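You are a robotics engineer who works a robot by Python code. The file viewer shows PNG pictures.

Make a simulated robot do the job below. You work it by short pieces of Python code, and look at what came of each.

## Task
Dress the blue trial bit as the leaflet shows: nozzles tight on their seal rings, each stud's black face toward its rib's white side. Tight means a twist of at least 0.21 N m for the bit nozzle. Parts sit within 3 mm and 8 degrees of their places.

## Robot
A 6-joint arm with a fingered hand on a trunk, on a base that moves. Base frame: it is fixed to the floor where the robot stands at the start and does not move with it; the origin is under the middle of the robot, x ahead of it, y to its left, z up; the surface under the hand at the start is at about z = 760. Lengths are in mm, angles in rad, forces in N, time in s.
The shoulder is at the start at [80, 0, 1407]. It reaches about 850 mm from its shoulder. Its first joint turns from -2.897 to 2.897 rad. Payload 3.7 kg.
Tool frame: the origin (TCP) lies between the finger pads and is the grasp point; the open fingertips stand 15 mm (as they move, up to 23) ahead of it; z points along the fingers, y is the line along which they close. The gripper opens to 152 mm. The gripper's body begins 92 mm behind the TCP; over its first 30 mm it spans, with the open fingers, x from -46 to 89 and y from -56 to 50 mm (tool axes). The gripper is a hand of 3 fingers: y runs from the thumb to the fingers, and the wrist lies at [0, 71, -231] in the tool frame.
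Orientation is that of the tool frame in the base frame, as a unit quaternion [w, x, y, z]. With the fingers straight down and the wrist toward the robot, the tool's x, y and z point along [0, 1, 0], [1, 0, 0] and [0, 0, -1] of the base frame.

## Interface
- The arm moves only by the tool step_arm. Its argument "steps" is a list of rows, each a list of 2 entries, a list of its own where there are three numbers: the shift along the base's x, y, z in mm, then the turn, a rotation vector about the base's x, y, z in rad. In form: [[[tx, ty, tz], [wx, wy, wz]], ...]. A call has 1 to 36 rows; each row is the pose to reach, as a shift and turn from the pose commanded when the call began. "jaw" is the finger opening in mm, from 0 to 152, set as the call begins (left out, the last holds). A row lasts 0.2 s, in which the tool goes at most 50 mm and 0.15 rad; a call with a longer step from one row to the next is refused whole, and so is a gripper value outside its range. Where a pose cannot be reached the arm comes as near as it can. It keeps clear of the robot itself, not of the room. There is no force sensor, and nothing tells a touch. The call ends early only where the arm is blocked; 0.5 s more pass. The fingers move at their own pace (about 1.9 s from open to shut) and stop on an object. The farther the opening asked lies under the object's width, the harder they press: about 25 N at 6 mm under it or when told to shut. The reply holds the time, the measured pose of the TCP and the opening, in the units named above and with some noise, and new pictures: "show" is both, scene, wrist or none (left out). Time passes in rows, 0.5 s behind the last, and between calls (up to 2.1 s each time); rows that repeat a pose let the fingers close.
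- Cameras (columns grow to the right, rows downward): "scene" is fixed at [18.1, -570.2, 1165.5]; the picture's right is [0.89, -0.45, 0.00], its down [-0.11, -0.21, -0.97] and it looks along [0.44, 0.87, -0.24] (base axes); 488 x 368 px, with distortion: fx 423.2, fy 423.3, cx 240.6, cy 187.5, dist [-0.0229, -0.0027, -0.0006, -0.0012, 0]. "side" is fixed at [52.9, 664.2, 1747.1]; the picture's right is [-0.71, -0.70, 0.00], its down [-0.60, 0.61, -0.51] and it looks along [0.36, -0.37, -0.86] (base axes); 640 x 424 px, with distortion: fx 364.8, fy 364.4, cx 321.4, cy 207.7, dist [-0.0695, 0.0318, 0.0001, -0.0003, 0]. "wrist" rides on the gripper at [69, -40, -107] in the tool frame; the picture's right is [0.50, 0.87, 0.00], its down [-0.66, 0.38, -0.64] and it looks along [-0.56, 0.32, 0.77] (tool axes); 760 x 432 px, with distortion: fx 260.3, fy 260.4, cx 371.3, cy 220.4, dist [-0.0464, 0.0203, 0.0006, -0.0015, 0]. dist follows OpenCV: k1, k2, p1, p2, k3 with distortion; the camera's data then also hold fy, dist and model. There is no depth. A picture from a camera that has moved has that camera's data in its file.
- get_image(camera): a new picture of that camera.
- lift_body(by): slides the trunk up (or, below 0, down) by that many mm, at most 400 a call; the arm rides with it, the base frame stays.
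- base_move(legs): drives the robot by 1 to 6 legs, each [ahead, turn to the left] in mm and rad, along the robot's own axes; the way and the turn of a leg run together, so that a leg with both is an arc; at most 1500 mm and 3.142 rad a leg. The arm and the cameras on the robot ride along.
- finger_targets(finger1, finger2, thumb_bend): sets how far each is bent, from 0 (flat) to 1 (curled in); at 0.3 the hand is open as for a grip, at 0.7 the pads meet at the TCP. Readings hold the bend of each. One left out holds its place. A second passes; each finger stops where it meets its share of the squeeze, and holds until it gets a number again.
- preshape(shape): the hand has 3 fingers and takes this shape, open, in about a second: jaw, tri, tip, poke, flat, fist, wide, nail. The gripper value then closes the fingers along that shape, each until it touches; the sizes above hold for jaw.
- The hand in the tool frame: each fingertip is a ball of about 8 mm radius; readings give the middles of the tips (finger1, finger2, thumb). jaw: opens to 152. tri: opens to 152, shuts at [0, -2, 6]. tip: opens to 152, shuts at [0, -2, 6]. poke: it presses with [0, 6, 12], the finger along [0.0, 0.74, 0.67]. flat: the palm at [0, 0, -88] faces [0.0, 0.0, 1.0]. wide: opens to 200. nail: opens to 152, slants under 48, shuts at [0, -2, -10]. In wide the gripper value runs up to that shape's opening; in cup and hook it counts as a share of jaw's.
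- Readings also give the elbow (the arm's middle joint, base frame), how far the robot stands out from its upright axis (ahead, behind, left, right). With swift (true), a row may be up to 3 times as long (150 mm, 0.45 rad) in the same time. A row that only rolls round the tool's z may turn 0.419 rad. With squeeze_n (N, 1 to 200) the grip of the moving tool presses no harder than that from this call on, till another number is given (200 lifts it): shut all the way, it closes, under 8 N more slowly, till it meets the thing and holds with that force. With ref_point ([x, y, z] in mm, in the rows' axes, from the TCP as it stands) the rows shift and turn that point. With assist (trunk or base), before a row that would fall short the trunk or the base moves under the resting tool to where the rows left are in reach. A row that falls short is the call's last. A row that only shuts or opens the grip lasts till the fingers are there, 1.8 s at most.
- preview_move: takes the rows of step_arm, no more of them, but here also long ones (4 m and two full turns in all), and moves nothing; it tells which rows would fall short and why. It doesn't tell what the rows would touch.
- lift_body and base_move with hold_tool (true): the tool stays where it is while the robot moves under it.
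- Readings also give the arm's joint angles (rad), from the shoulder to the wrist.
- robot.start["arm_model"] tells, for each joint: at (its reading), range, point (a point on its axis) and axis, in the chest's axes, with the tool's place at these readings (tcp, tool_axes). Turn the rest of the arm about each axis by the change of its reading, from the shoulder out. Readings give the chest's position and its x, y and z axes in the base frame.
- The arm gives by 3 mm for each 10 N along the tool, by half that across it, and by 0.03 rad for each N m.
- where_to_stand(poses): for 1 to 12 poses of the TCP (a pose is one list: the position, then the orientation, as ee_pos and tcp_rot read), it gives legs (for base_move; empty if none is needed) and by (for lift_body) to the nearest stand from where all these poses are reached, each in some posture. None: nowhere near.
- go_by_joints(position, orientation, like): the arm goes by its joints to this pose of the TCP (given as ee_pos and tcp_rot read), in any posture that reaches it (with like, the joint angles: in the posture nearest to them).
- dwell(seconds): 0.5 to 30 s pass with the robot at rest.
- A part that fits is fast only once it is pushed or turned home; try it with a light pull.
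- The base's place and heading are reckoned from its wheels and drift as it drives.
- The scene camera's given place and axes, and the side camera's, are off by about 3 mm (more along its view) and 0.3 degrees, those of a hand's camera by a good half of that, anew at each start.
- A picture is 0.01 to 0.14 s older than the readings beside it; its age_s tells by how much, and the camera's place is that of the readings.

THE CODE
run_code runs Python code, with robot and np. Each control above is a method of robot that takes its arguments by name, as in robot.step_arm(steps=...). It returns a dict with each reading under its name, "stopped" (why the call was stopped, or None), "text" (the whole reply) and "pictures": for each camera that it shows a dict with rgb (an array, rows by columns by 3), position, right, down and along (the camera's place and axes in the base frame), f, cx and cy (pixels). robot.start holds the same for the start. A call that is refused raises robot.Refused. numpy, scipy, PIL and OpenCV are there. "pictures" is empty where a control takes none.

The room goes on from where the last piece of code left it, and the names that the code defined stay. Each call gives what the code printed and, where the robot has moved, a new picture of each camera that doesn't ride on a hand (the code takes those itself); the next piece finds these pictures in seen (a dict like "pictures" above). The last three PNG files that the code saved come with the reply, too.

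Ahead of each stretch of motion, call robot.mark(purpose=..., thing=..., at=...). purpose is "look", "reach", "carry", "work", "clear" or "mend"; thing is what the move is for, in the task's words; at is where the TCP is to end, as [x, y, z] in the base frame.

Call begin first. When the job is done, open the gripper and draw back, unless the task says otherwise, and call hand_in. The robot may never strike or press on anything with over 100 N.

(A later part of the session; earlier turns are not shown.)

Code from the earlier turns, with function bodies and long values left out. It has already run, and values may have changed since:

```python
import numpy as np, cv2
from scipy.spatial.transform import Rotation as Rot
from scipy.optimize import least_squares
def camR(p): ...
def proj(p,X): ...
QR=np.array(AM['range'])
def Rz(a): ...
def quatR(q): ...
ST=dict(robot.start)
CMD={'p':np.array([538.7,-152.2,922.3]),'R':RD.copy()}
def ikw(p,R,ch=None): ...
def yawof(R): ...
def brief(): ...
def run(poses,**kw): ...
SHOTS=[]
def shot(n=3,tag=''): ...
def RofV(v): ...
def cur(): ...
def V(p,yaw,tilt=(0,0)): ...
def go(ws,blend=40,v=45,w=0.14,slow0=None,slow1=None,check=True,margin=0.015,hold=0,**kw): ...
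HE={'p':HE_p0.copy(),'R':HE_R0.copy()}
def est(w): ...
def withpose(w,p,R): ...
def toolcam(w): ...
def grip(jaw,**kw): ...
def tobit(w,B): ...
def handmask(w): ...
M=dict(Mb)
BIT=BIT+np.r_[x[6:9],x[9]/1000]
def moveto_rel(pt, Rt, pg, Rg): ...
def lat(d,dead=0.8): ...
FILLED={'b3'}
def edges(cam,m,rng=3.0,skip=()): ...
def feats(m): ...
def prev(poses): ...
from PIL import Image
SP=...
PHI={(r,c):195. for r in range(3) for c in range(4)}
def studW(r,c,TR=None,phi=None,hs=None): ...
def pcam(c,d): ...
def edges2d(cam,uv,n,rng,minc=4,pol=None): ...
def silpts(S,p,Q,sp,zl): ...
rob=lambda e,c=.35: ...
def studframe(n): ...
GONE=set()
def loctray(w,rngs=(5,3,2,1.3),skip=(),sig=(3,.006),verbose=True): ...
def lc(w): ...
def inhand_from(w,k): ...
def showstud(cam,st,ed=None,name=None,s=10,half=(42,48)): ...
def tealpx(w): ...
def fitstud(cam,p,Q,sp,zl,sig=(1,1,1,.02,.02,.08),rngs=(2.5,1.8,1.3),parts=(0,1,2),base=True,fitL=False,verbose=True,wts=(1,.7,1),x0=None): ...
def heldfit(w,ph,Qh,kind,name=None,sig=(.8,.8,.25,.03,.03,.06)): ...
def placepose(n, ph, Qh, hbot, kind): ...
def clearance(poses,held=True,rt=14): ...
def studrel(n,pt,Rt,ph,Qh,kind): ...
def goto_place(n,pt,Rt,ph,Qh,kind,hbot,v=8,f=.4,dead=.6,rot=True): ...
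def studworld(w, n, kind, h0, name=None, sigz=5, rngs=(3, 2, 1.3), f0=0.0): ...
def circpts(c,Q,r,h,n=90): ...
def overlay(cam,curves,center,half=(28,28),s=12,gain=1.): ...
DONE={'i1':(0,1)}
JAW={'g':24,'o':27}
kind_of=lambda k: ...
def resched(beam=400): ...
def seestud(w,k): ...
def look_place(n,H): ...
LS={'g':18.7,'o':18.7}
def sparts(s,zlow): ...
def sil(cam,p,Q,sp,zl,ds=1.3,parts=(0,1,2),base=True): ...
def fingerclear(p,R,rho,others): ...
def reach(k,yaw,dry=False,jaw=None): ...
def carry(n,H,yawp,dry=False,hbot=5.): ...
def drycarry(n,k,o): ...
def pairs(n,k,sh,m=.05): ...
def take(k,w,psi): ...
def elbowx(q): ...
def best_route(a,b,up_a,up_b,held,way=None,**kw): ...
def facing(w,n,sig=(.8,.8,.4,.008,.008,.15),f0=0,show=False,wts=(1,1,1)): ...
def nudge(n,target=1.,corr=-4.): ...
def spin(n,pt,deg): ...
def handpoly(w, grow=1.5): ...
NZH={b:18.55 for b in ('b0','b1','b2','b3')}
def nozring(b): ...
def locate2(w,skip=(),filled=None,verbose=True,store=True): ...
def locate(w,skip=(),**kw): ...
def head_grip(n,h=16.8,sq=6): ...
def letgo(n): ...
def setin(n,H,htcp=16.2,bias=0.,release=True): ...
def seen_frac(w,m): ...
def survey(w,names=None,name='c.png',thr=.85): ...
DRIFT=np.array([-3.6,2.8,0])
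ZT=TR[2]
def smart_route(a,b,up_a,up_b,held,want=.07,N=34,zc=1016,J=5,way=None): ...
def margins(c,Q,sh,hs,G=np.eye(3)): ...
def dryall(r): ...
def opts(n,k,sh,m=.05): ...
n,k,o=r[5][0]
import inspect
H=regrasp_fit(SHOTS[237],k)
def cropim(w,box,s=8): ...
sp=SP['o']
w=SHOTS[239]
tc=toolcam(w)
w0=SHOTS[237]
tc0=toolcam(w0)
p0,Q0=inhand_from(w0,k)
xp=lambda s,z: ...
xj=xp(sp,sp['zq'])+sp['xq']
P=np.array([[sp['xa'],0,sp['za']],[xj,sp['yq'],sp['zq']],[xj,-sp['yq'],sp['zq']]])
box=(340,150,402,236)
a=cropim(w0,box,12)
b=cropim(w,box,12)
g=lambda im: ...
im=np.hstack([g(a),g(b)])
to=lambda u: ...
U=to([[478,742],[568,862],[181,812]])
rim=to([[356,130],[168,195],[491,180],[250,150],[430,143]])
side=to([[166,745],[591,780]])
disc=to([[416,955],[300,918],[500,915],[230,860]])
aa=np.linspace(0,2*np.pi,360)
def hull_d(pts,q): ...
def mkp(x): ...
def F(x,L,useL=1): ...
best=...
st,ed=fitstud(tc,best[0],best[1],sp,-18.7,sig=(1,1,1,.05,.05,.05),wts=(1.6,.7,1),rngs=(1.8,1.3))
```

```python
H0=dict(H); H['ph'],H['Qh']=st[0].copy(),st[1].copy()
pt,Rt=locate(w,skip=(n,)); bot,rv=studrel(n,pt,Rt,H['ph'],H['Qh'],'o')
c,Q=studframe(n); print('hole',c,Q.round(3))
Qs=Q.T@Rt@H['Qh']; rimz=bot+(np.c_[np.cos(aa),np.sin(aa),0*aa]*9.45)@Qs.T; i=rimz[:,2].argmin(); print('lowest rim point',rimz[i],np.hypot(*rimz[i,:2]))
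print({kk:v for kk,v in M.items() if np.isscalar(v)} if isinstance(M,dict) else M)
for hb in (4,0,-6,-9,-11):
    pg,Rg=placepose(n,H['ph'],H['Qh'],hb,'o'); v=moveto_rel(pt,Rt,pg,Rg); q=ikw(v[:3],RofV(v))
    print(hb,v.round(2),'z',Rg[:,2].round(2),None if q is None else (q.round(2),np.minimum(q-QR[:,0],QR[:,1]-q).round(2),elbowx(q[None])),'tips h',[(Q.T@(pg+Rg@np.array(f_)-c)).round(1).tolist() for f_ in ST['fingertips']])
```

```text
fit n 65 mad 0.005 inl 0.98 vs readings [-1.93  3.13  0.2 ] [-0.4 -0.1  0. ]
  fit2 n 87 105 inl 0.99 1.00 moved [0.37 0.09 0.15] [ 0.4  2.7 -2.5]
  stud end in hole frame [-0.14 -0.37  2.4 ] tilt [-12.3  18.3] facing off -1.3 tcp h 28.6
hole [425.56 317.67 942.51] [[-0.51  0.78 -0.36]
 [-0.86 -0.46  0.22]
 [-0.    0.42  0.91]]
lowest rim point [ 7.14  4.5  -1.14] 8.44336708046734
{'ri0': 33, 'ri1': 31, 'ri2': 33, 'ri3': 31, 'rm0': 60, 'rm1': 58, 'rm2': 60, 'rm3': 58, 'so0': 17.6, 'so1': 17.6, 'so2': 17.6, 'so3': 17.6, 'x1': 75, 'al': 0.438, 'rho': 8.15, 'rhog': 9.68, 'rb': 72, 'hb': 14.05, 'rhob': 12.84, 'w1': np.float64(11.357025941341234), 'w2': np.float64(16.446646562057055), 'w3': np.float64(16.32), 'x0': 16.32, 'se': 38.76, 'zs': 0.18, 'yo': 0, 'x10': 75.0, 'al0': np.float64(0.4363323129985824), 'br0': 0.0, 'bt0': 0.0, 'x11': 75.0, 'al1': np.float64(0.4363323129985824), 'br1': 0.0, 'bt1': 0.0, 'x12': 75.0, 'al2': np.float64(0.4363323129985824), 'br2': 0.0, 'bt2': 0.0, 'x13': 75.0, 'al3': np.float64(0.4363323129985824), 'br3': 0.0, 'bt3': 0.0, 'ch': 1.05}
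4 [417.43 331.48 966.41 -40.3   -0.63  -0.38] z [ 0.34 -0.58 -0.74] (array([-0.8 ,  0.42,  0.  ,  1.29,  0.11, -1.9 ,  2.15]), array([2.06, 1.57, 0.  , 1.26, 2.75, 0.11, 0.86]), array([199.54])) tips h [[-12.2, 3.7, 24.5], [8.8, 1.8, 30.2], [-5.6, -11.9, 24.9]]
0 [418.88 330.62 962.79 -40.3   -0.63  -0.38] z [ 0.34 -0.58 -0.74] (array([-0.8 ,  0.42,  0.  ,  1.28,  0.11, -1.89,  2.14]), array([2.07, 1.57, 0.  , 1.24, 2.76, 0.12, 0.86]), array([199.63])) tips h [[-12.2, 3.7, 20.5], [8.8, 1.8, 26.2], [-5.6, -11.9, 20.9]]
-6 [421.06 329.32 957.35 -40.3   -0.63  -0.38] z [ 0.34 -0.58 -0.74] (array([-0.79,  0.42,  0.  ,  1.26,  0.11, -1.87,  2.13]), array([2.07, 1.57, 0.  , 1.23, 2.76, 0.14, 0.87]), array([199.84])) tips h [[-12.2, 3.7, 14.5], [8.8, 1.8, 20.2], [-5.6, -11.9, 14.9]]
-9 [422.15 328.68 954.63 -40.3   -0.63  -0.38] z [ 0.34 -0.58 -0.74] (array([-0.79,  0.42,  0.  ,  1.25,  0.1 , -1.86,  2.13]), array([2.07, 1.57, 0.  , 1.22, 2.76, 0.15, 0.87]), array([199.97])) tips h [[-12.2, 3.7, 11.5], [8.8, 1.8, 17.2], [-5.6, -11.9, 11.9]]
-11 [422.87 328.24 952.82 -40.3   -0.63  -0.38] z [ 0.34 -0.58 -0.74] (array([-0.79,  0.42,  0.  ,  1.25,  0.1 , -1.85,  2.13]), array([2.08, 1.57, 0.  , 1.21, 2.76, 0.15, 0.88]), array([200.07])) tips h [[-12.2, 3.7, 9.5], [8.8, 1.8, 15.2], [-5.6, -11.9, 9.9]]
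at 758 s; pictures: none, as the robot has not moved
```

```python
for i in range(150,240):
    s=SHOTS[i]
    if s['tag'].startswith(('stud over','over stud','mouth','stud in','held')):
        st_=s['st']; R_=quatR(st_['tcp_rot']); print(i,s['tag'],(np.array(st_['ee_pos'])-s['cmd'][0]).round(1),np.degrees(Rot.from_matrix(R_@s['cmd'][1].T).as_rotvec()).round(1))
print(ST['text']); print(ikw(CMD['p'],CMD['R']).round(3),QR)
```

```text
163 over stud [0.  0.1 1.9] [0.1 0.1 0.2]
167 stud over i1 [-0.7 -0.8  1.6] [ 0.1 -0.2  0. ]
169 stud in i1 [-0.1 -0.2  0.6] [-0.   0.3  0.4]
179 over stud (1, 0) [-0.8  3.1 -0.7] [ 0.1 -0.1 -0. ]
182 stud over i2 [0.1 0.7 2.1] [0.1 0.3 0.2]
183 stud in i2 [-0.5  1.2  1. ] [ 0.2  0.  -0.1]
185 over stud (1, 1) [0.7 1.1 2.6] [ 0.1  0.1 -0.1]
188 stud over i0 [0.8 2.  0.5] [ 0.2 -0.1  0.1]
189 mouth i0 [ 0.2 -0.5  0.8] [0.3 0.3 0.1]
190 stud in i0 [0.2 0.3 1.2] [-0.   0.   0.3]
192 over stud (1, 3) [ 2.2 -0.6  0.1] [ 0.2 -0.2  0.1]
195 stud over i3 [-1.1 -0.2  1. ] [0.  0.2 0. ]
196 mouth i3 [-1.   0.1  1.5] [-0.1  0.1 -0.2]
197 stud in i3 [-1.2  0.7  1.9] [-0.2 -0.   0.1]
199 over stud (0, 0) [1.6 1.  0.9] [ 0.1  0.2 -0. ]
202 stud over m1 [ 1.4 -0.4  2.6] [-0.   0.  -0.3]
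203 stud in m1 [-0.1  0.1  3. ] [-0.1 -0.1 -0.1]
205 over stud (0, 3) [-0.1 -1.3  0.9] [-0.1 -0.3 -0.1]
208 stud over m3 [ 1.6 -3.   2.6] [-0.   0.1  0.2]
209 mouth m3 [ 1.4 -2.8  2.2] [-0.1 -0.1 -0.1]
210 stud in m3 [ 1.1 -2.5  0.4] [-0.3 -0.2  0. ]
220 over stud (1, 2) [-0.4 -2.7  0.3] [-0.2  0.1 -0.2]
223 stud over m0 [-0.6 -1.9  2.9] [-0.   0.2 -0.1]
224 stud in m0 [ 0.9 -0.7  1.3] [-0.2 -0.1  0.1]
228 over stud (0, 2) [ 1.4 -4.8  0.2] [0.2 0.  0.2]
231 stud over m2 [-0.4 -2.2  1.5] [-0.2 -0.2 -0.2]
232 mouth m2 [-1.3 -1.   2.2] [-0.3 -0.3 -0.2]
233 stud in m2 [-0.2 -1.1  1.9] [-0.2 -0.3 -0.1]
235 over stud (2, 2) [ 0.2 -2.5  0.4] [-0.1 -0.1 -0.1]
238 stud over o1 [-0.7 -4.9  1.4] [-0.4 -0.1 -0.2]
239 held gold again [-0.7 -4.9  1.4] [-0.4 -0.1 -0.2]
clock: 757.8
ee_pos: [417.0, 316.9, 969.2]
tcp_rot: [0.191, 0.875, 0.43, 0.116]
grip_width: 13.3
shape: jaw
bend: [0.7, 0.67, 0.67]
fingertips: [[8.8, 5.8, 4.2], [-13.0, 6.6, 5.3], [0.4, -8.8, 2.5]]
joint angles: [-0.728, 0.138, 0.0, 1.805, 0.229, -1.813, 1.979]
elbow: [305.6, 85.3, 1139.6]
joints allow a turn about the tool's z of: [1.047, -0.349]
trunk travel left (down, up): [-838.0, 2.0]
robot x, y, heading: [211.5, -33.4, 0.54]
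stands out: [406.0, 268.0, 326.0, 304.0]
chest position: [213.3, -32.3, 1477.2]
chest axes: [[0.8586, 0.5126, -0.0001], [-0.5126, 0.8586, 0.0], [0.0001, 0.0, 1.0]]
[-0.73  0.15  0.    1.79  0.23 -1.8   1.98] [[-2.86  2.86]
 [-1.15  2.16]
 [ 0.    0.  ]
 [ 0.03  2.57]
 [-2.86  2.86]
 [-2.01  0.96]
 [-3.    3.  ]]
at 758 s; pictures: none, as the robot has not moved
```

```python
def square_up(n,H,pt,Rt,hb,rows=5):
    pg,Rg=placepose(n,H['ph'],H['Qh'],hb,H['kind']); e=moveto_rel(pt,Rt,pg,Rg); pe,Re=e[:3],RofV(e)
    b=H['ph']+H['Qh']@[0,0,-LS[H['kind']]]; b0=CMD['p']+CMD['R']@b; b1=pe+Re@b; rv=Rot.from_matrix(Re@CMD['R'].T).as_rotvec(); poses=[]
    for u in np.linspace(0,1,rows+1)[1:]:
        s=u-np.sin(2*np.pi*u)/(2*np.pi)*.6; R=Rot.from_rotvec(rv*s).as_matrix()@CMD['R']; poses.append((b0+(b1-b0)*min(1,s*2)-R@b,R))
    return poses,e
poses,e=square_up(n,H,pt,Rt,3.2); print(prev(poses))
pg,Rg=placepose(n,H['ph'],H['Qh'],-10,'o'); print({rho:fingerclear(pg,Rg,rho,list(DONE)) for rho in (12,17,22)}, clearance([(pg-DRIFT,Rg)],False,21))
robot.mark(purpose='mend',thing='gold stud',at=[float(x) for x in e[:3].round()])
run(poses); cur(); brief()
w=look_place(n,H); print(ST['fingertips'])
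Image.fromarray(np.clip(w['rgb'],0,255).astype(np.uint8)).save('a.png')
```

```text
every row is in reach
{12: (18.8, 19.1), 17: (17.8, 18.1), 22: (17.6, 17.9)} [[-15.78 304.68]]
t 759.3 p [417.4 329.5 968.7] yaw -34.5 z [0.351, -0.575, -0.739] d [-0.32 -1.81  3.01] w 13.5 q [-0.799, 0.412, 0.0, 1.311, 0.101, -1.911, 2.143] stop None chest [213.0, -32.1, 1477.2]
shot 240 stud over o1
fit n 12 mad 0.101 inl 0.92 vs readings [ 0.04  0.31 -0.37] [0.1 0.  0. ]
  fit2 n 12 65 inl 0.92 0.86 moved [-0.52  0.14  0.04] [-1.4 -2.3 -1.1]
stud fit n [30 15 71] mad 0.12 shift [-0.12 -0.28 -0.04] turn deg [0.1 0.1 0.5] 
  held: shoulder [-2.6   2.15  8.9 ] bottom [ 3.05 -2.58 26.08] axis [-0.3   0.25 -0.92] psi -176.4
  stud end in hole frame [-1.01  1.75  4.02] tilt [0.4 0.5] facing off 0.7 tcp h 29.6
[[8.8, 5.8, 4.2], [-13.0, 6.6, 5.3], [0.4, -8.8, 2.5]]
at 759 s; pictures: scene, side, b.png, a.png
```

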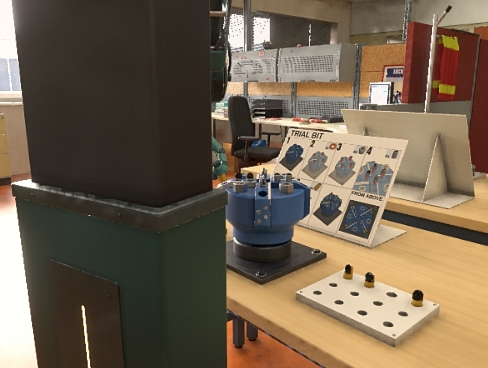

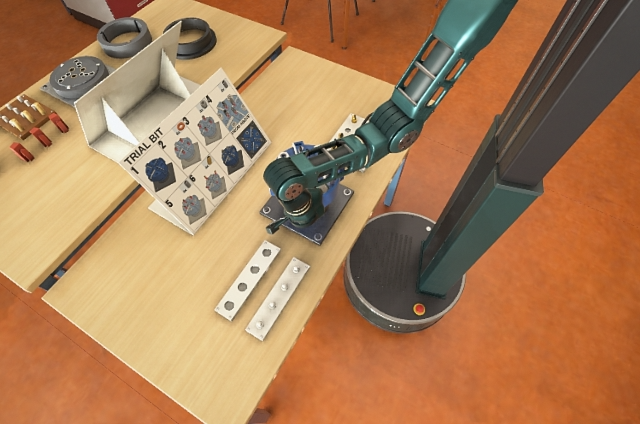

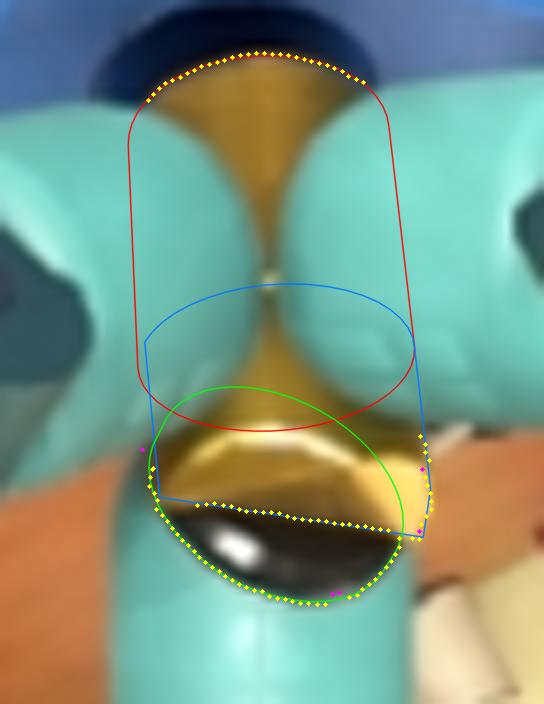

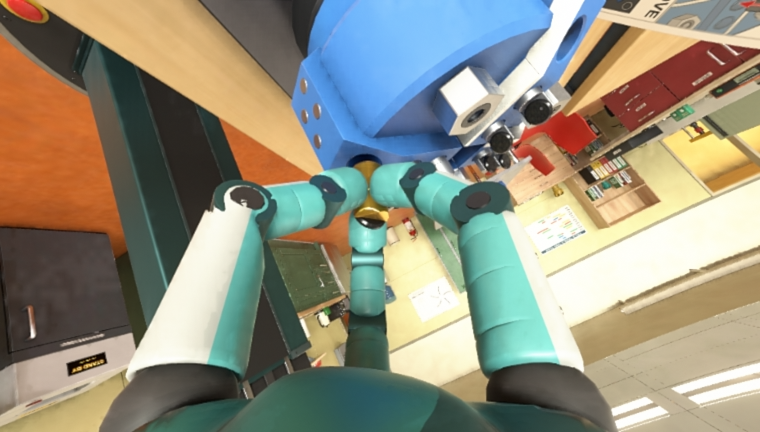

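```python
def lastdrift(i):
    s=SHOTS[i]; pe,Re=est(s); return s['loc'][0]-pe,s['loc'][1]@Re.T
def loc_from(w,dr,skip=()):
    pe,Re=est(w); w['loc']=(pe+dr[0],dr[1]@Re); w.setdefault('mask',handmask(w)); pt,Rt=locate2(w,skip=skip); print('   vs readings',pt-pe); return pt,Rt
dr=lastdrift(239); print(dr[0])
pe,Re=est(w); c,Q=studframe(n); ims=[]
def rimov(w,pose,n,half=(34,30)):
    cam=withpose(w,*pose); c,Q=studframe(n); r=M['rhog'] if n[0]=='o' else M['rho']
    return overlay(cam,[(circpts(c,Q,r+M['ch'],0),(255,255,0)),(circpts(c,Q,r,-M['ch']),(255,0,0))],c,half=half,s=10,gain=1.6)
ims.append(rimov(w,w['loc'],n)); ims.append(rimov(w,(pe+dr[0],dr[1]@Re),n))
pt,Rt=loc_from(w,dr,skip=(n,)); ims.append(rimov(w,(pt,Rt),n)); studrel(n,pt,Rt,H['ph'],H['Qh'],'o')
ims.append(rimov(SHOTS[239],SHOTS[239]['loc'],n))
Image.fromarray(np.vstack([np.hstack(ims[:2]),np.hstack(ims[2:])])).save('a.png')
```

```text
[-1.56  3.21  0.36]
  fit2 n 14 67 inl 0.93 0.85 moved [ 0.33 -1.54  0.03] [-2.2 -1.7 -0.4]
   vs readings [-1.23  1.67  0.39]
  stud end in hole frame [-1.6   0.85  5.21] tilt [0.3 0.3] facing off 0.7 tcp h 30.8
at 759 s; pictures: a.png
```

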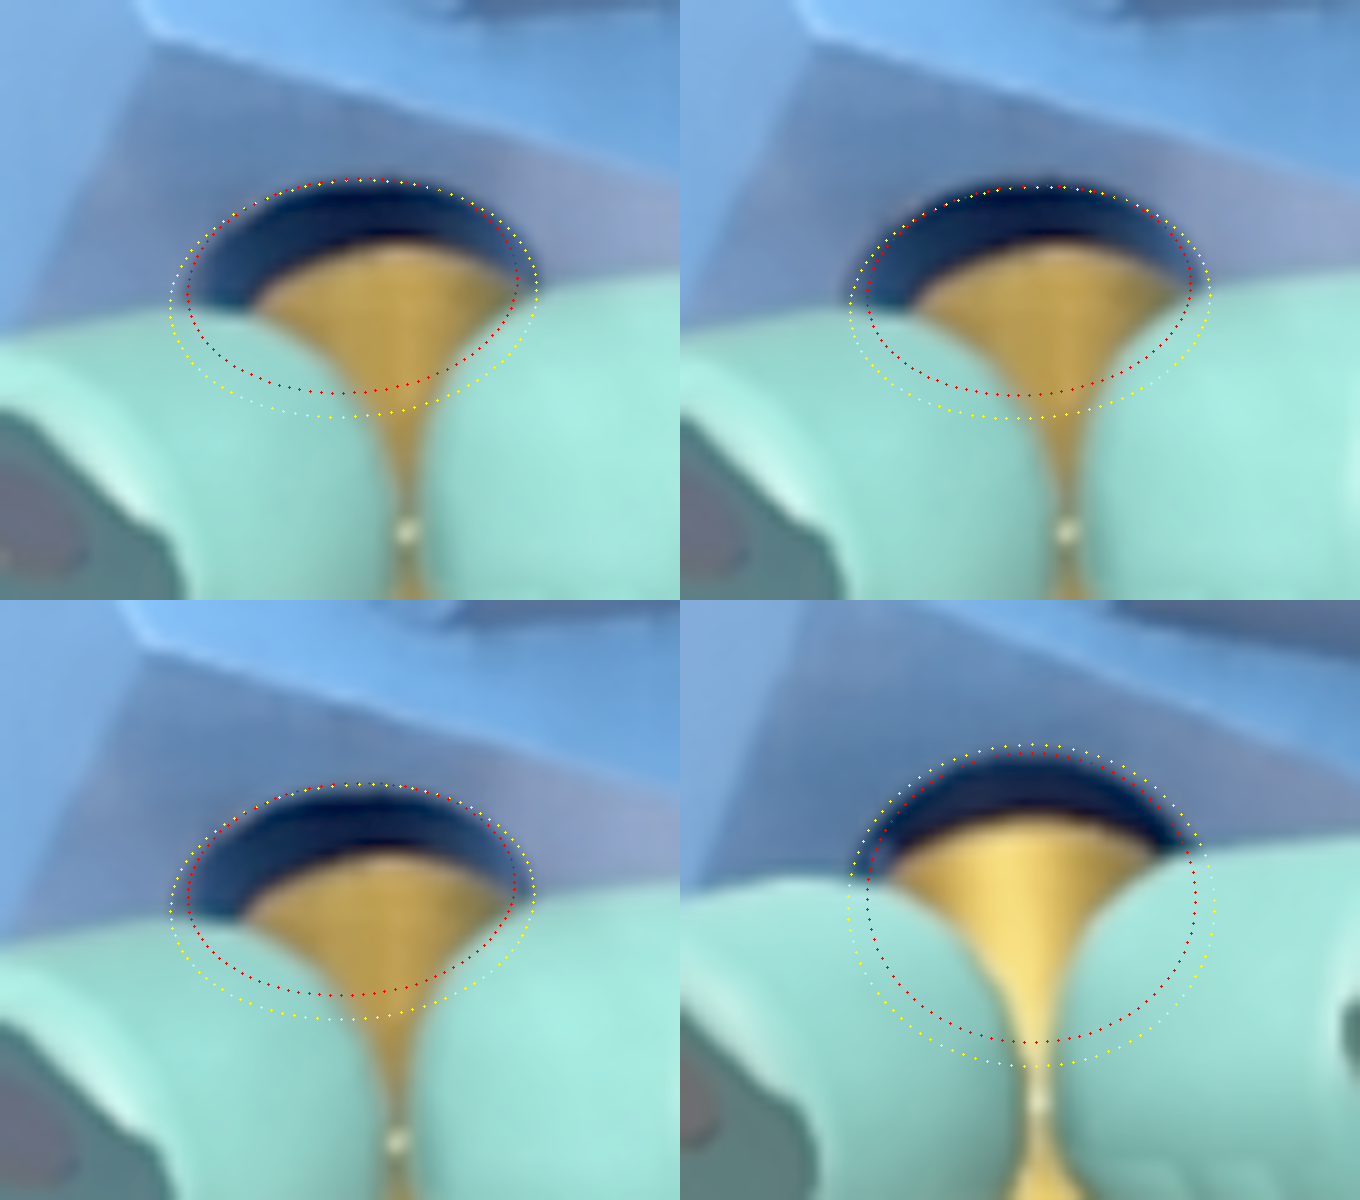

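```python
def locate3(w,n,pose,verbose=True,hrim=None):
    # pose of the tool from nozzle rims, rib edges, seated studs and the near rim of hole n
    pt0,Rt0=pose; hm=handpoly(w); c0=withpose(w,pt0,Rt0); c0['mask']=hm; c0.pop('spl',None); d=np.zeros(6); sg=np.r_[3,3,3,.003,.003,.003]
    Xb=feats(M)[0]@Rz(BIT[3]).T+BIT[:3]; c,Q=studframe(n); tl=tealpx(w)
    for rg in (2.5,1.8,1.4):
        cc=pcam(c0,d); cb=tobit(cc,BIT); cb['mask']=hm; idx,pt,nn=edges(cb,M,rg,(n,)+tuple(FILLED)); X=[Xb[idx]];P=[pt];N=[nn]; G=[np.zeros(len(idx))]
        for b in NZH:
            Y,dd=nozring(b); uv=proj(cc,Y); t=proj(cc,Y+.1*np.c_[-dd[:,1],dd[:,0],dd[:,2]])-uv; t/=np.linalg.norm(t,axis=1,keepdims=True); n_=np.c_[-t[:,1],t[:,0]]; n_*=np.sign((n_*(uv-uv.mean(0))).sum(1))[:,None]
            ok,p_=edges2d(c0,uv,n_,rg,minc=8,pol=np.ones(len(uv)))
            if ok.sum()>14: X.append(Y[ok]);P.append(p_[ok]);N.append(n_[ok]);G.append(np.ones(ok.sum()))
        e=cc['position']-c; e=Q.T@e; a=np.arctan2(e[1],e[0])+np.radians(np.linspace(-50,50,25)); dd=np.c_[np.cos(a),np.sin(a),0*a]@Q.T; tt=np.c_[-np.sin(a),np.cos(a),0*a]@Q.T
        Y=c+dd*M['rhog']-Q[:,2]*M['ch']; uv=proj(cc,Y); t=proj(cc,Y+.1*tt)-uv; t/=np.linalg.norm(t,axis=1,keepdims=True); n_=np.c_[-t[:,1],t[:,0]]; n_*=np.sign((n_*(uv-proj(cc,c))).sum(1))[:,None]
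        ok,p_=edges2d(dict(c0,mask=None),uv,n_,rg,minc=8,pol=np.ones(len(uv))); X.append(Y[ok]);P.append(p_[ok]);N.append(n_[ok]);G.append(2*np.ones(ok.sum()))
        for m in DONE:
            if m[0]=='o' or seen_frac(dict(w,loc=(pt0,Rt0)),m)[0]<.85: continue
            cm,Qm=studframe(m); st_=(cm+Qm[:,2]*3.2,Qm@Rz(np.radians(2.5)),SP['g'],-3.2); S=sil(cc,*st_,base=False,ds=1.,parts=(1,2)); Y=silpts(S,*st_)
            ok,p_=edges2d(c0,proj(cc,Y),S[3],rg,pol=(S[4]==2)*1.); X.append(Y[ok]);P.append(p_[ok]);N.append(S[3][ok]);G.append(3*np.ones(ok.sum()))
        X,P,N=map(np.vstack,(X,P,N)); G=np.concatenate(G).astype(int); E=lambda y:((proj(pcam(c0,y*sg),X)-P)*N).sum(1); wt=np.array([1,1,1.5,.6])[G]
        r=least_squares(lambda y:np.r_[rob(E(y),.35)*wt,y*.4],d/sg); d=r.x*sg
    cf=pcam(c0,d); Rt=camR(cf).T@HE['R']; pt=cf['position']-Rt@HE['p']; e=E(r.x)
    if verbose: print('  fit3',[(int((G==g).sum()),round(float(np.median(np.abs(e[G==g]))),2) if (G==g).any() else 0) for g in range(4)],'vs readings',pt-est(w)[0],(Rot.from_matrix(Rt@est(w)[1].T).as_rotvec()*1e3).round(1))
    w['ed3']=(P,e); return pt,Rt
for pose in ((pe,Re),(pe+dr[0],dr[1]@Re),(pt,Rt)):
    L_=locate3(w,n,pose); studrel(n,*L_,H['ph'],H['Qh'],'o')
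im=cropim(w,(280,0,620,200),4).copy()
for q,e in zip(*w['ed3']): cv2.circle(im,tuple(np.round((q-[280,0]+.5)*4-.5).astype(int).tolist()),2,(255,255,0) if abs(e)<.5 else (255,0,255),-1)
Image.fromarray(im).save('a.png')
L9=locate3(SHOTS[239],n,SHOTS[239]['loc']); print(L9[0]-SHOTS[239]['loc'][0])
```

```text
fit3 [(13, 0.3), (64, 0.16), (25, 0.1), (286, 0.4)] vs readings [-1.21  1.62  0.05] [ 0.1 -2.  -3.6]
  stud end in hole frame [-1.62  0.78  4.88] tilt [0.4 0.5] facing off 0.5 tcp h 30.5
  fit3 [(13, 0.27), (64, 0.15), (25, 0.1), (286, 0.38)] vs readings [-1.22  1.73  0.11] [-0.2 -1.6 -4.4]
  stud end in hole frame [-1.7   0.73  4.96] tilt [0.3 0.5] facing off 0.5 tcp h 30.5
  fit3 [(13, 0.27), (63, 0.11), (25, 0.09), (284, 0.4)] vs readings [-1.2   1.73  0.1 ] [-0.9 -1.6 -4.5]
  stud end in hole frame [-1.69  0.75  4.95] tilt [0.4 0.4] facing off 0.5 tcp h 30.5
  fit3 [(87, 0.19), (104, 0.1), (25, 0.11), (298, 0.35)] vs readings [-1.39  3.02  0.26] [ 0.2  2.8 -1.9]
[ 0.17 -0.2  -0.1 ]
at 759 s; pictures: a.png
```

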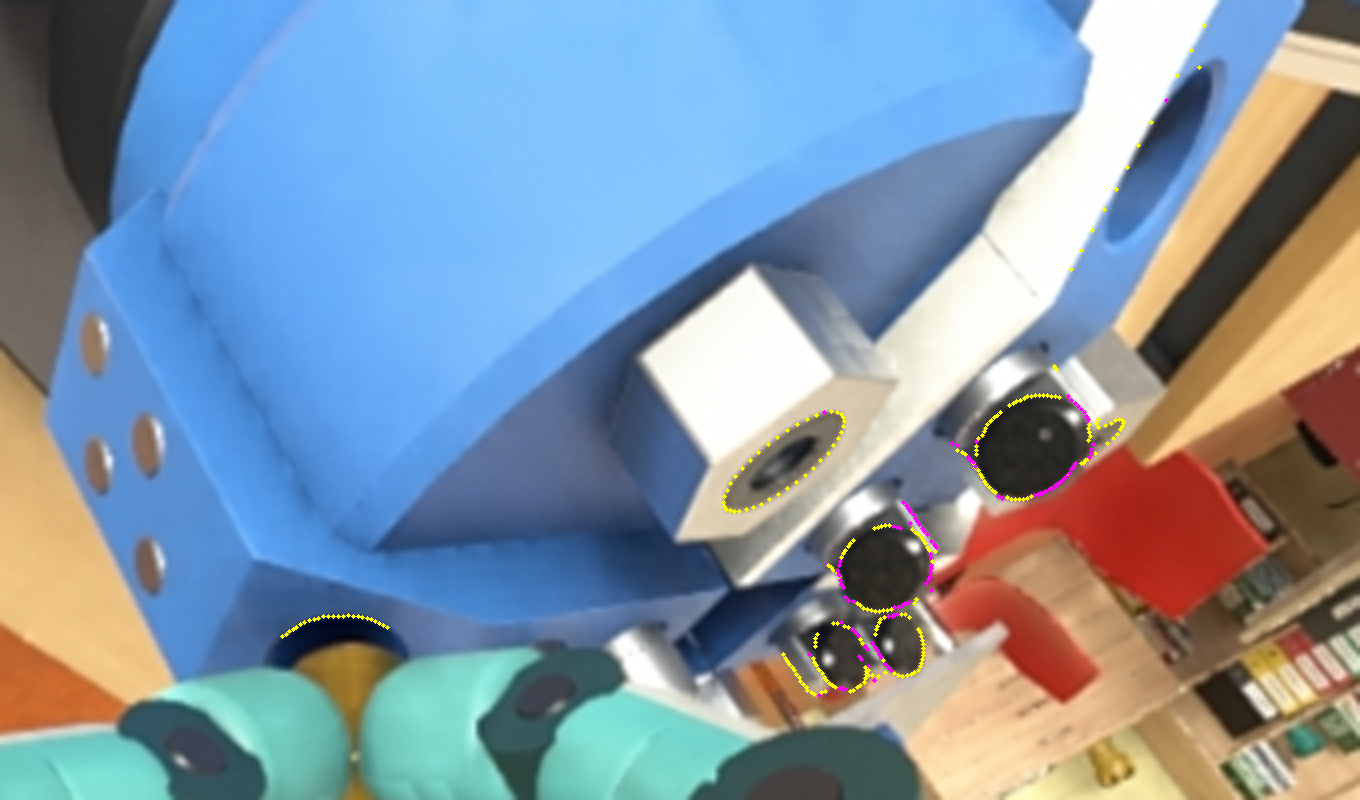

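```python
pt,Rt=L_; w['loc']=L_; DR=lastdrift(len(SHOTS)-1)
c,Q=studframe(n); robot.mark(purpose='carry',thing='gold stud',at=[float(x) for x in (placepose(n,H['ph'],H['Qh'],-10,'o')[0]-DR[0]).round()])
goto_place(n,pt,Rt,H['ph'],H['Qh'],'o',-3.5,v=3.5,f=.35,dead=.2,rot=False)
def look3(n,H,tag):
    global DR
    w=shot(3,tag+' '+n); pe,Re=est(w); w['loc']=locate3(w,n,(pe+DR[0],DR[1]@Re)); DR=lastdrift(len(SHOTS)-1); w['q']=1.
    return w
w=look3(n,H,'mouth'); pt,Rt=w['loc']; print(ST['fingertips'])
ph,Qh,im=heldfit(w,H['ph'],H['Qh'],'o',None,sig=(.6,.6,.6,.03,.03,.05)); studrel(n,pt,Rt,ph,Qh,'o')
Image.fromarray(np.hstack([im,cropim(w,(337,150,405,238),8)])).save('a.png')
```

```text
t 760.8 p [420.6 325.7 958. ] yaw -34.4 z [0.351, -0.574, -0.74] d [ 1.1  -2.8   0.25] w 12.8 q [-0.792, 0.403, 0.0, 1.29, 0.101, -1.88, 2.133] stop None chest [213.0, -32.1, 1477.2]
shot 241 mouth o1
  fit3 [(0, 0), (56, 0.13), (13, 0.47), (221, 0.37)] vs readings [-0.82  1.74  0.3 ] [ 0.9 -4.1 -2.3]
[[8.8, 5.8, 4.2], [-13.0, 6.6, 5.3], [0.5, -8.8, 4.4]]
stud fit n [17 16 72] mad 0.17 shift [-0.61 -0.23 -0.18] turn deg [ 0.   2.2 -0.7] 
  held: shoulder [-2.    1.85  8.81] bottom [ 4.32 -2.91 25.76] axis [-0.34  0.25 -0.91] psi -177.6
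  stud end in hole frame [-1.14  0.62 -6.45] tilt [0.3 2.9] facing off -0.1 tcp h 19.3
at 761 s; pictures: scene, side, a.png
```

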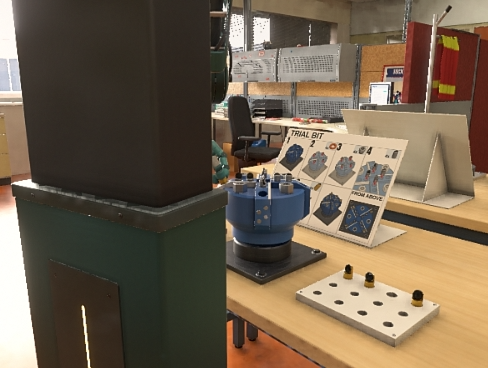

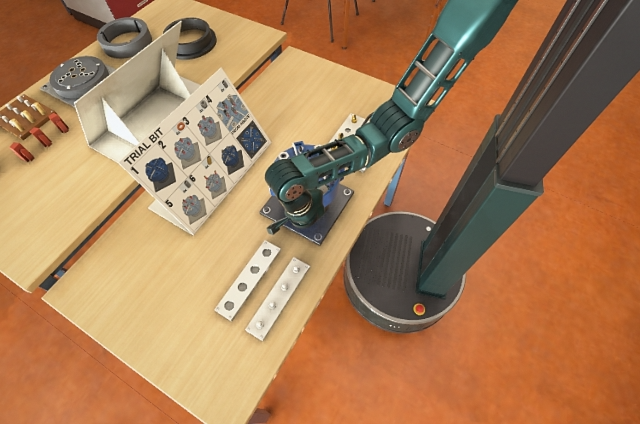

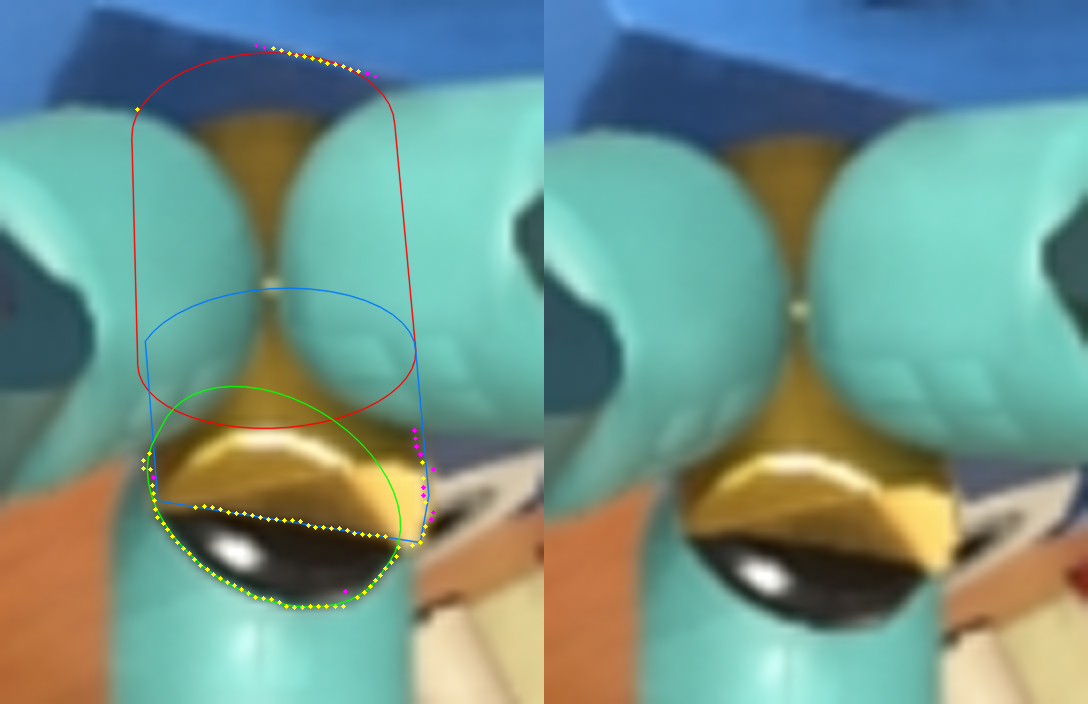

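```python
bot,rv=studrel(n,pt,Rt,H['ph'],H['Qh'],'o'); h,f,im0=studworld(w,n,'o',[bot[2]+18.7])
goto_place(n,pt,Rt,H['ph'],H['Qh'],'o',-10.2,v=3,f=.5,dead=.6,rot=False)
w=look3(n,H,'stud in'); pt,Rt=w['loc']; bot,rv=studrel(n,pt,Rt,H['ph'],H['Qh'],'o'); h,f,im1=studworld(w,n,'o',[bot[2]+18.7]); print(facing(w,n)[:2] if False else '')
Image.fromarray(np.hstack([im0,im1])).save('a.png')
```

```text
stud end in hole frame [ 0.18  0.85 -6.3 ] tilt [0.3 0.7] facing off 0.6 tcp h 19.3
  o1: shoulder 12.58 over the mouth, side [-0.05  0.1 ] facing off -1.7 tilt [-0.1 -0.1] score 69/88
t 762.1 p [420.5 326.  956.3] yaw -34.4 z [0.351, -0.574, -0.74] d [-0.13 -1.93  2.27] w 13.5 q [-0.789, 0.401, 0.0, 1.279, 0.099, -1.869, 2.128] stop None chest [213.0, -32.2, 1477.2]
shot 242 stud in o1
  fit3 [(0, 0), (55, 0.15), (5, 0.22), (224, 0.37)] vs readings [-0.51 -0.32 -0.16] [ 2.4 -6.  -2.6]
  stud end in hole frame [  0.45   1.37 -10.32] tilt [0.4 0.8] facing off 0.6 tcp h 15.3
  o1: shoulder 8.82 over the mouth, side [-0.14  0.25] facing off -2.9 tilt [-0.6 -0.4] score 66/88
at 762 s; pictures: scene, side, a.png
```

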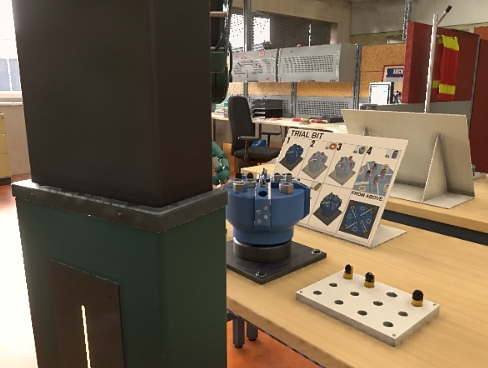

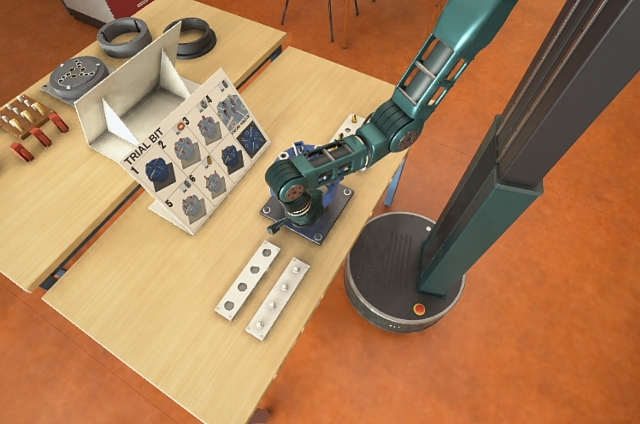

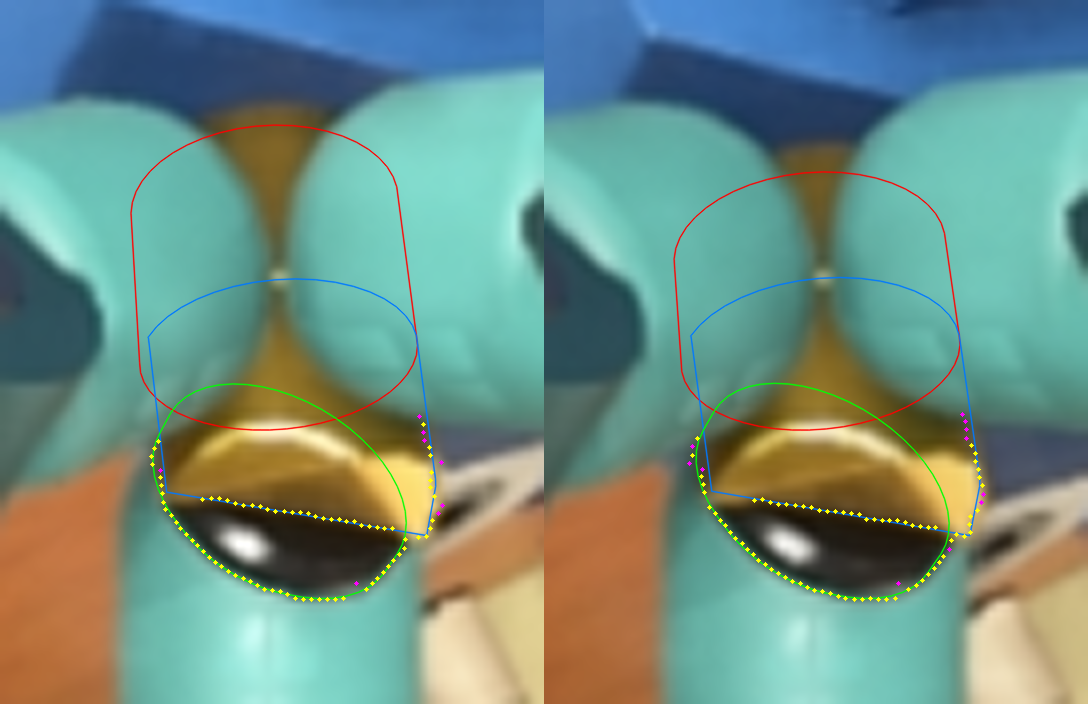

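```python
robot.mark(purpose='clear',thing='gold stud',at=[float(x) for x in CMD['p'].round()])
grip(23)
w=look3(n,H,'stud let go'); pt,Rt=w['loc']; h,f,im1=studworld(w,n,'o',[3,6,9])
Image.fromarray(np.hstack([im1,cropim(w,(337,150,405,238),8)])).save('a.png')
```

```text
t 763.4 p [421.2 325.9 956.3] yaw -34.4 z [0.351, -0.574, -0.74] d [ 0.57 -2.03  2.27] w 22.7 q [-0.791, 0.403, 0.0, 1.279, 0.099, -1.871, 2.129] stop None chest [212.8, -32.4, 1477.3]
tips [[16.3, 8.5, 6.4], [-16.3, 9.8, 4.3], [-0.3, -15.6, 3.7]] [0.65, 0.65, 0.65]
shot 243 stud let go o1
  fit3 [(0, 0), (75, 0.23), (24, 0.21), (176, 0.49)] vs readings [-1.05  1.36  0.67] [-0.8 -3.2 -4.6]
  o1: shoulder 3.35 over the mouth, side [ 0.15 -0.32] facing off 0.5 tilt [0.5 0.3] score 71/92
at 763 s; pictures: scene, side, a.png
```

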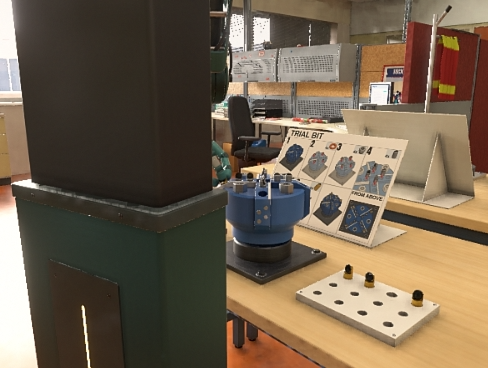

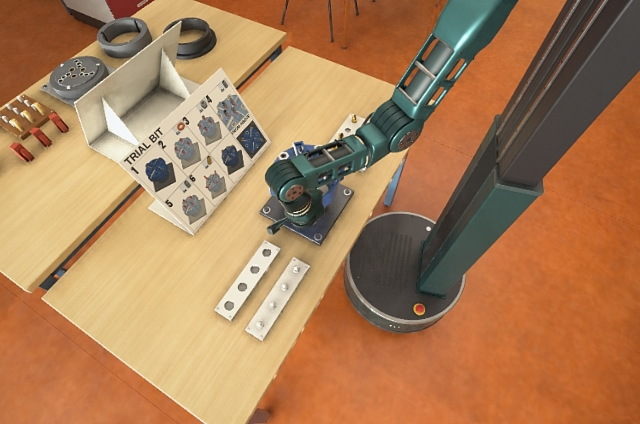

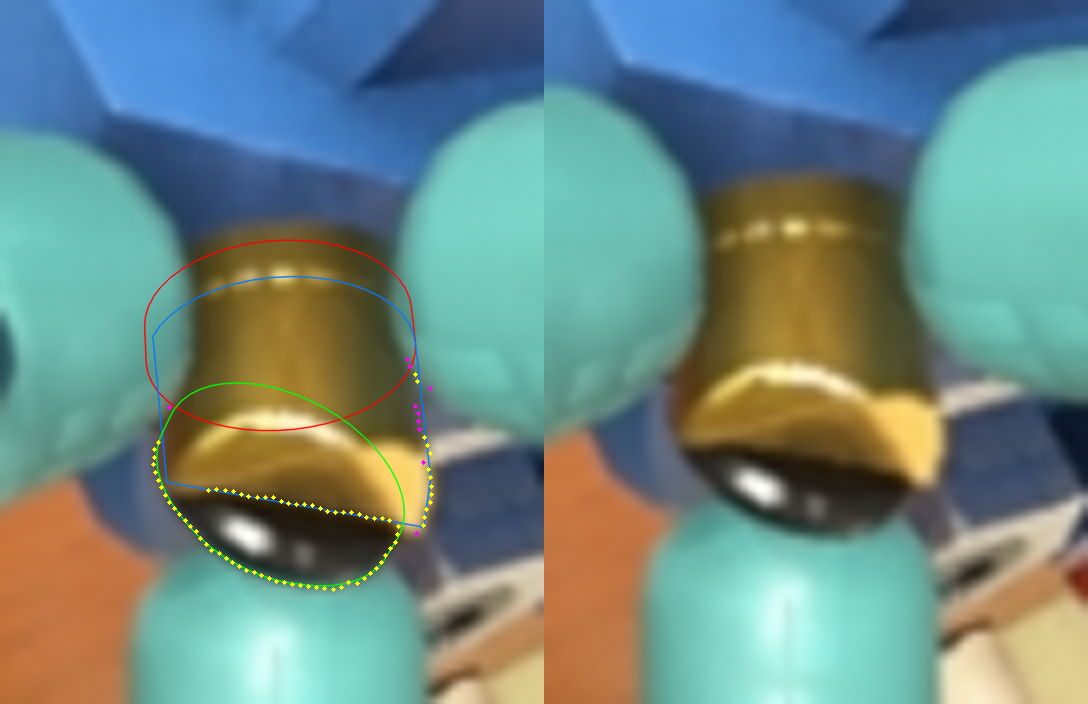

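```python
FILLED.add(n); DONE[n]=H['k']; print(GONE); 
if isinstance(GONE,set): GONE.add(k)
elif k not in GONE: GONE.append(k)
r=resched()
def reach2(k,yaw,up,dry=False):
    a=cur(); b=V(np.r_[studW(*k)[0][:2],ZT+47]-DRIFT,yaw); ws,poses=best_route(a,b,up,[0,0,35],False,slow0=(24,13),slow1=(20,18))
    if dry: return ws,poses
    robot.mark(purpose='reach',thing='gold stud',at=[float(x) for x in (np.r_[studW(*k)[0][:2],ZT+14.4]-DRIFT).round()])
    run(poses); CMD['yaw']=ws[-1][3]; brief(); w=shot(3,'over stud %s'%(k,)); loctray(w); return w
z=studframe('o1')[1][:,2]; up=z*.75-CMD['R'][:,2]*.25; up*=50/np.linalg.norm(up)
n2,k2,o2=r[5][0]; ws,poses=reach2(k2,o2[1],up,dry=True)
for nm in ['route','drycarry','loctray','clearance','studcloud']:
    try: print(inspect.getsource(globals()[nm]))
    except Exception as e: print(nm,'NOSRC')
print([fingerclear(p+DR[0],R,19,list(DONE)) for p,R in poses[:10]])
```

```text
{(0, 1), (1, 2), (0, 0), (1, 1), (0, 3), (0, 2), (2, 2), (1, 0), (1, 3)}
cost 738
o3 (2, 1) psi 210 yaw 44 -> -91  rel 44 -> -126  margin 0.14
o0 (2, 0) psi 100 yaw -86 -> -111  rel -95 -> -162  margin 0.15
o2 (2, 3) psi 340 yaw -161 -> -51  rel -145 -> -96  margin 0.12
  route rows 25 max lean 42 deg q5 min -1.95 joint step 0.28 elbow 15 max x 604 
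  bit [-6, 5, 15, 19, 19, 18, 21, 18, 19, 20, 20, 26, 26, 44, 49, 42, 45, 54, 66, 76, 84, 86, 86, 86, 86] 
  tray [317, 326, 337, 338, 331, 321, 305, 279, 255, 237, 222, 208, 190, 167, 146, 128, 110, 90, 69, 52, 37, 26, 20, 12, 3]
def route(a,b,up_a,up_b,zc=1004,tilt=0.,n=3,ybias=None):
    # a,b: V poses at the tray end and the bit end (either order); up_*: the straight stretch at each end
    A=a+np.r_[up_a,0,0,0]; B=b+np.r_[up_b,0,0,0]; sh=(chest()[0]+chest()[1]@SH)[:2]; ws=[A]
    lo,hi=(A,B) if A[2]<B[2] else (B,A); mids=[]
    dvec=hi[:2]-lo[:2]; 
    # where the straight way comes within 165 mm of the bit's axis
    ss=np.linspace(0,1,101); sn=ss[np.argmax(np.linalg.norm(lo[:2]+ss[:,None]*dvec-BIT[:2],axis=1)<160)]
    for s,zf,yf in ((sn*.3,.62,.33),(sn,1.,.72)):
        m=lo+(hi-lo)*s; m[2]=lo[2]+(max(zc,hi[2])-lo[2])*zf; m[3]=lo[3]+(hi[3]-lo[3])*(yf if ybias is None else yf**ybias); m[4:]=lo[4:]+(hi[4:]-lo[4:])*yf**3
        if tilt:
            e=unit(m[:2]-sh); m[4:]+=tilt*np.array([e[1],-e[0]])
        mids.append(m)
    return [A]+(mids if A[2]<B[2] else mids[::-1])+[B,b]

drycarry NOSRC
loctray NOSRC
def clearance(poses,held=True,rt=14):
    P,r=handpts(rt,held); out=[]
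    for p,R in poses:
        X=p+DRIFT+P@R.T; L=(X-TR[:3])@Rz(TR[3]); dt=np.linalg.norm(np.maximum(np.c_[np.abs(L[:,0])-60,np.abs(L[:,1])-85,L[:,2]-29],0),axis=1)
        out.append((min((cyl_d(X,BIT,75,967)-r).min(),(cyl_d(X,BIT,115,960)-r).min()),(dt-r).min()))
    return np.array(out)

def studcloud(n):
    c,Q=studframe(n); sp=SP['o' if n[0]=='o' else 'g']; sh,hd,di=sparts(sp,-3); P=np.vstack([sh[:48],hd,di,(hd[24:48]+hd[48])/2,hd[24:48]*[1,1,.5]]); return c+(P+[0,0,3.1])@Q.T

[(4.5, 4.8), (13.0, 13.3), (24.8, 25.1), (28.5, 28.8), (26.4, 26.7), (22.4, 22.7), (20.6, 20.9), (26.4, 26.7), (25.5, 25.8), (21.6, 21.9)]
at 763 s; pictures: scene, side
```

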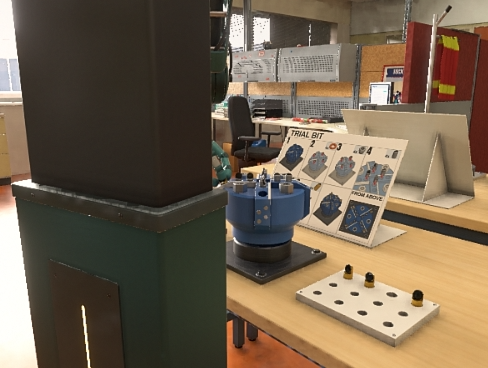

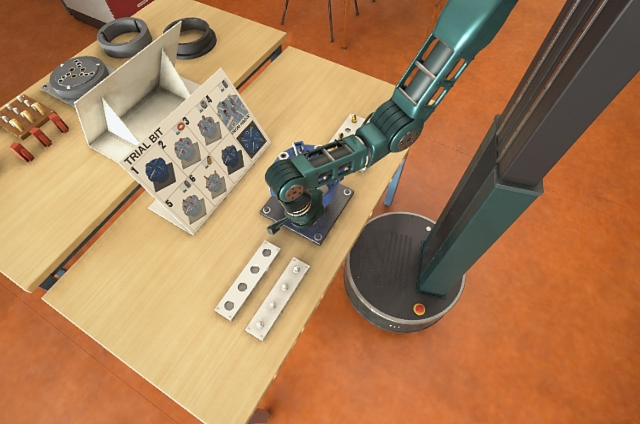

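```python
def lower2(k,w,psi,hz=14.3):
    kind=kind_of(k); st,im0=seestud(w,k); pt,Rt=w['loc']; pk=st[0]
    dy=(PHI[k]+psi-yawof(Rt)+180)%360-180; dy=0 if abs(dy)<2 else dy
    d=lat(np.r_[pk[:2],ZT+hz]-pt,.4); c=cur(); kw=dict(jaw=JAW[kind]) if abs(ST['grip_width']-JAW[kind])>2.9 else {}
    go([c+np.r_[d[:2],d[2]*.4,dy*.7,0,0],c+np.r_[d,dy,0,0]],blend=5,v=14,slow1=(6,6),**kw)
    w=shot(3,'at stud %s'%(k,)); pt,Rt=loctray(w); off=pt-np.r_[pk[:2],ZT]; print('  tcp over tray',off,ST['fingertips'])
    st,im1=seestud(w,k); Image.fromarray(np.hstack([im0,im1])).save('a.png'); return w,off
n,k,o=r[5][0]
w=reach2(k,o[1],up); print('pos err',w['loc'][0]-np.r_[studW(*k)[0][:2],ZT]); assert np.hypot(*(w['loc'][0][:2]-studW(*k)[0][:2]))<7
w,off=lower2(k,w,o[0])
Image.fromarray(np.clip(w['rgb'],0,255).astype(np.uint8)).save('b.png')
```

```text
route rows 25 max lean 42 deg q5 min -1.95 joint step 0.28 elbow 15 max x 604 
  bit [-6, 5, 15, 19, 19, 18, 21, 18, 19, 20, 20, 26, 26, 44, 49, 42, 45, 54, 66, 76, 84, 86, 86, 86, 86] 
  tray [317, 326, 337, 338, 331, 321, 305, 279, 255, 237, 222, 208, 190, 167, 146, 128, 110, 90, 69, 52, 37, 26, 20, 12, 3]
t 768.9 p [602.6   6.6 824.8] yaw 43.9 z [0.002, 0.004, -1.0] d [-1.77 -2.01  1.7 ] w 21.9 q [0.417, 0.295, 0.0, 0.997, -0.412, -1.854, -0.648] stop None chest [213.1, -32.4, 1477.2]
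shot 244 over stud (2, 1)
tray fit n 360 mad 0.19 inl 0.90 vs readings [-1.5   2.73 -0.59] [-0.8  1.9 -3. ]
pos err [ 0.53 -1.56 47.77]
stud fit n [21 36 83] mad 0.20 shift [ 0.02  0.12 -0.03] turn deg [-0.1  0.1  0.7] 
  facing 194.7
t 770.4 p [604.1   7.2 792.7] yaw 43.8 z [0.002, 0.006, -1.0] d [ 0.12 -2.47  3.07] w 26.1 q [0.415, 0.382, 0.0, 0.714, -0.394, -1.674, -0.567] stop None chest [213.2, -32.5, 1477.2]
shot 245 at stud (2, 1)
tray fit n 277 mad 0.29 inl 0.72 vs readings [-0.9  3.3 -0.5] [-1.2  1.2 -3.9]
  tcp over tray [ 2.08 -0.32 15.25] [[17.8, 9.4, 6.2], [-18.8, 11.3, 5.4], [-0.8, -21.3, 6.4]]
stud fit n [24 41 97] mad 0.19 shift [-0.08  0.6   0.  ] turn deg [-0.1  0.1  0.3] 
  facing 195.0
at 771 s; pictures: scene, side, a.png, b.png
```

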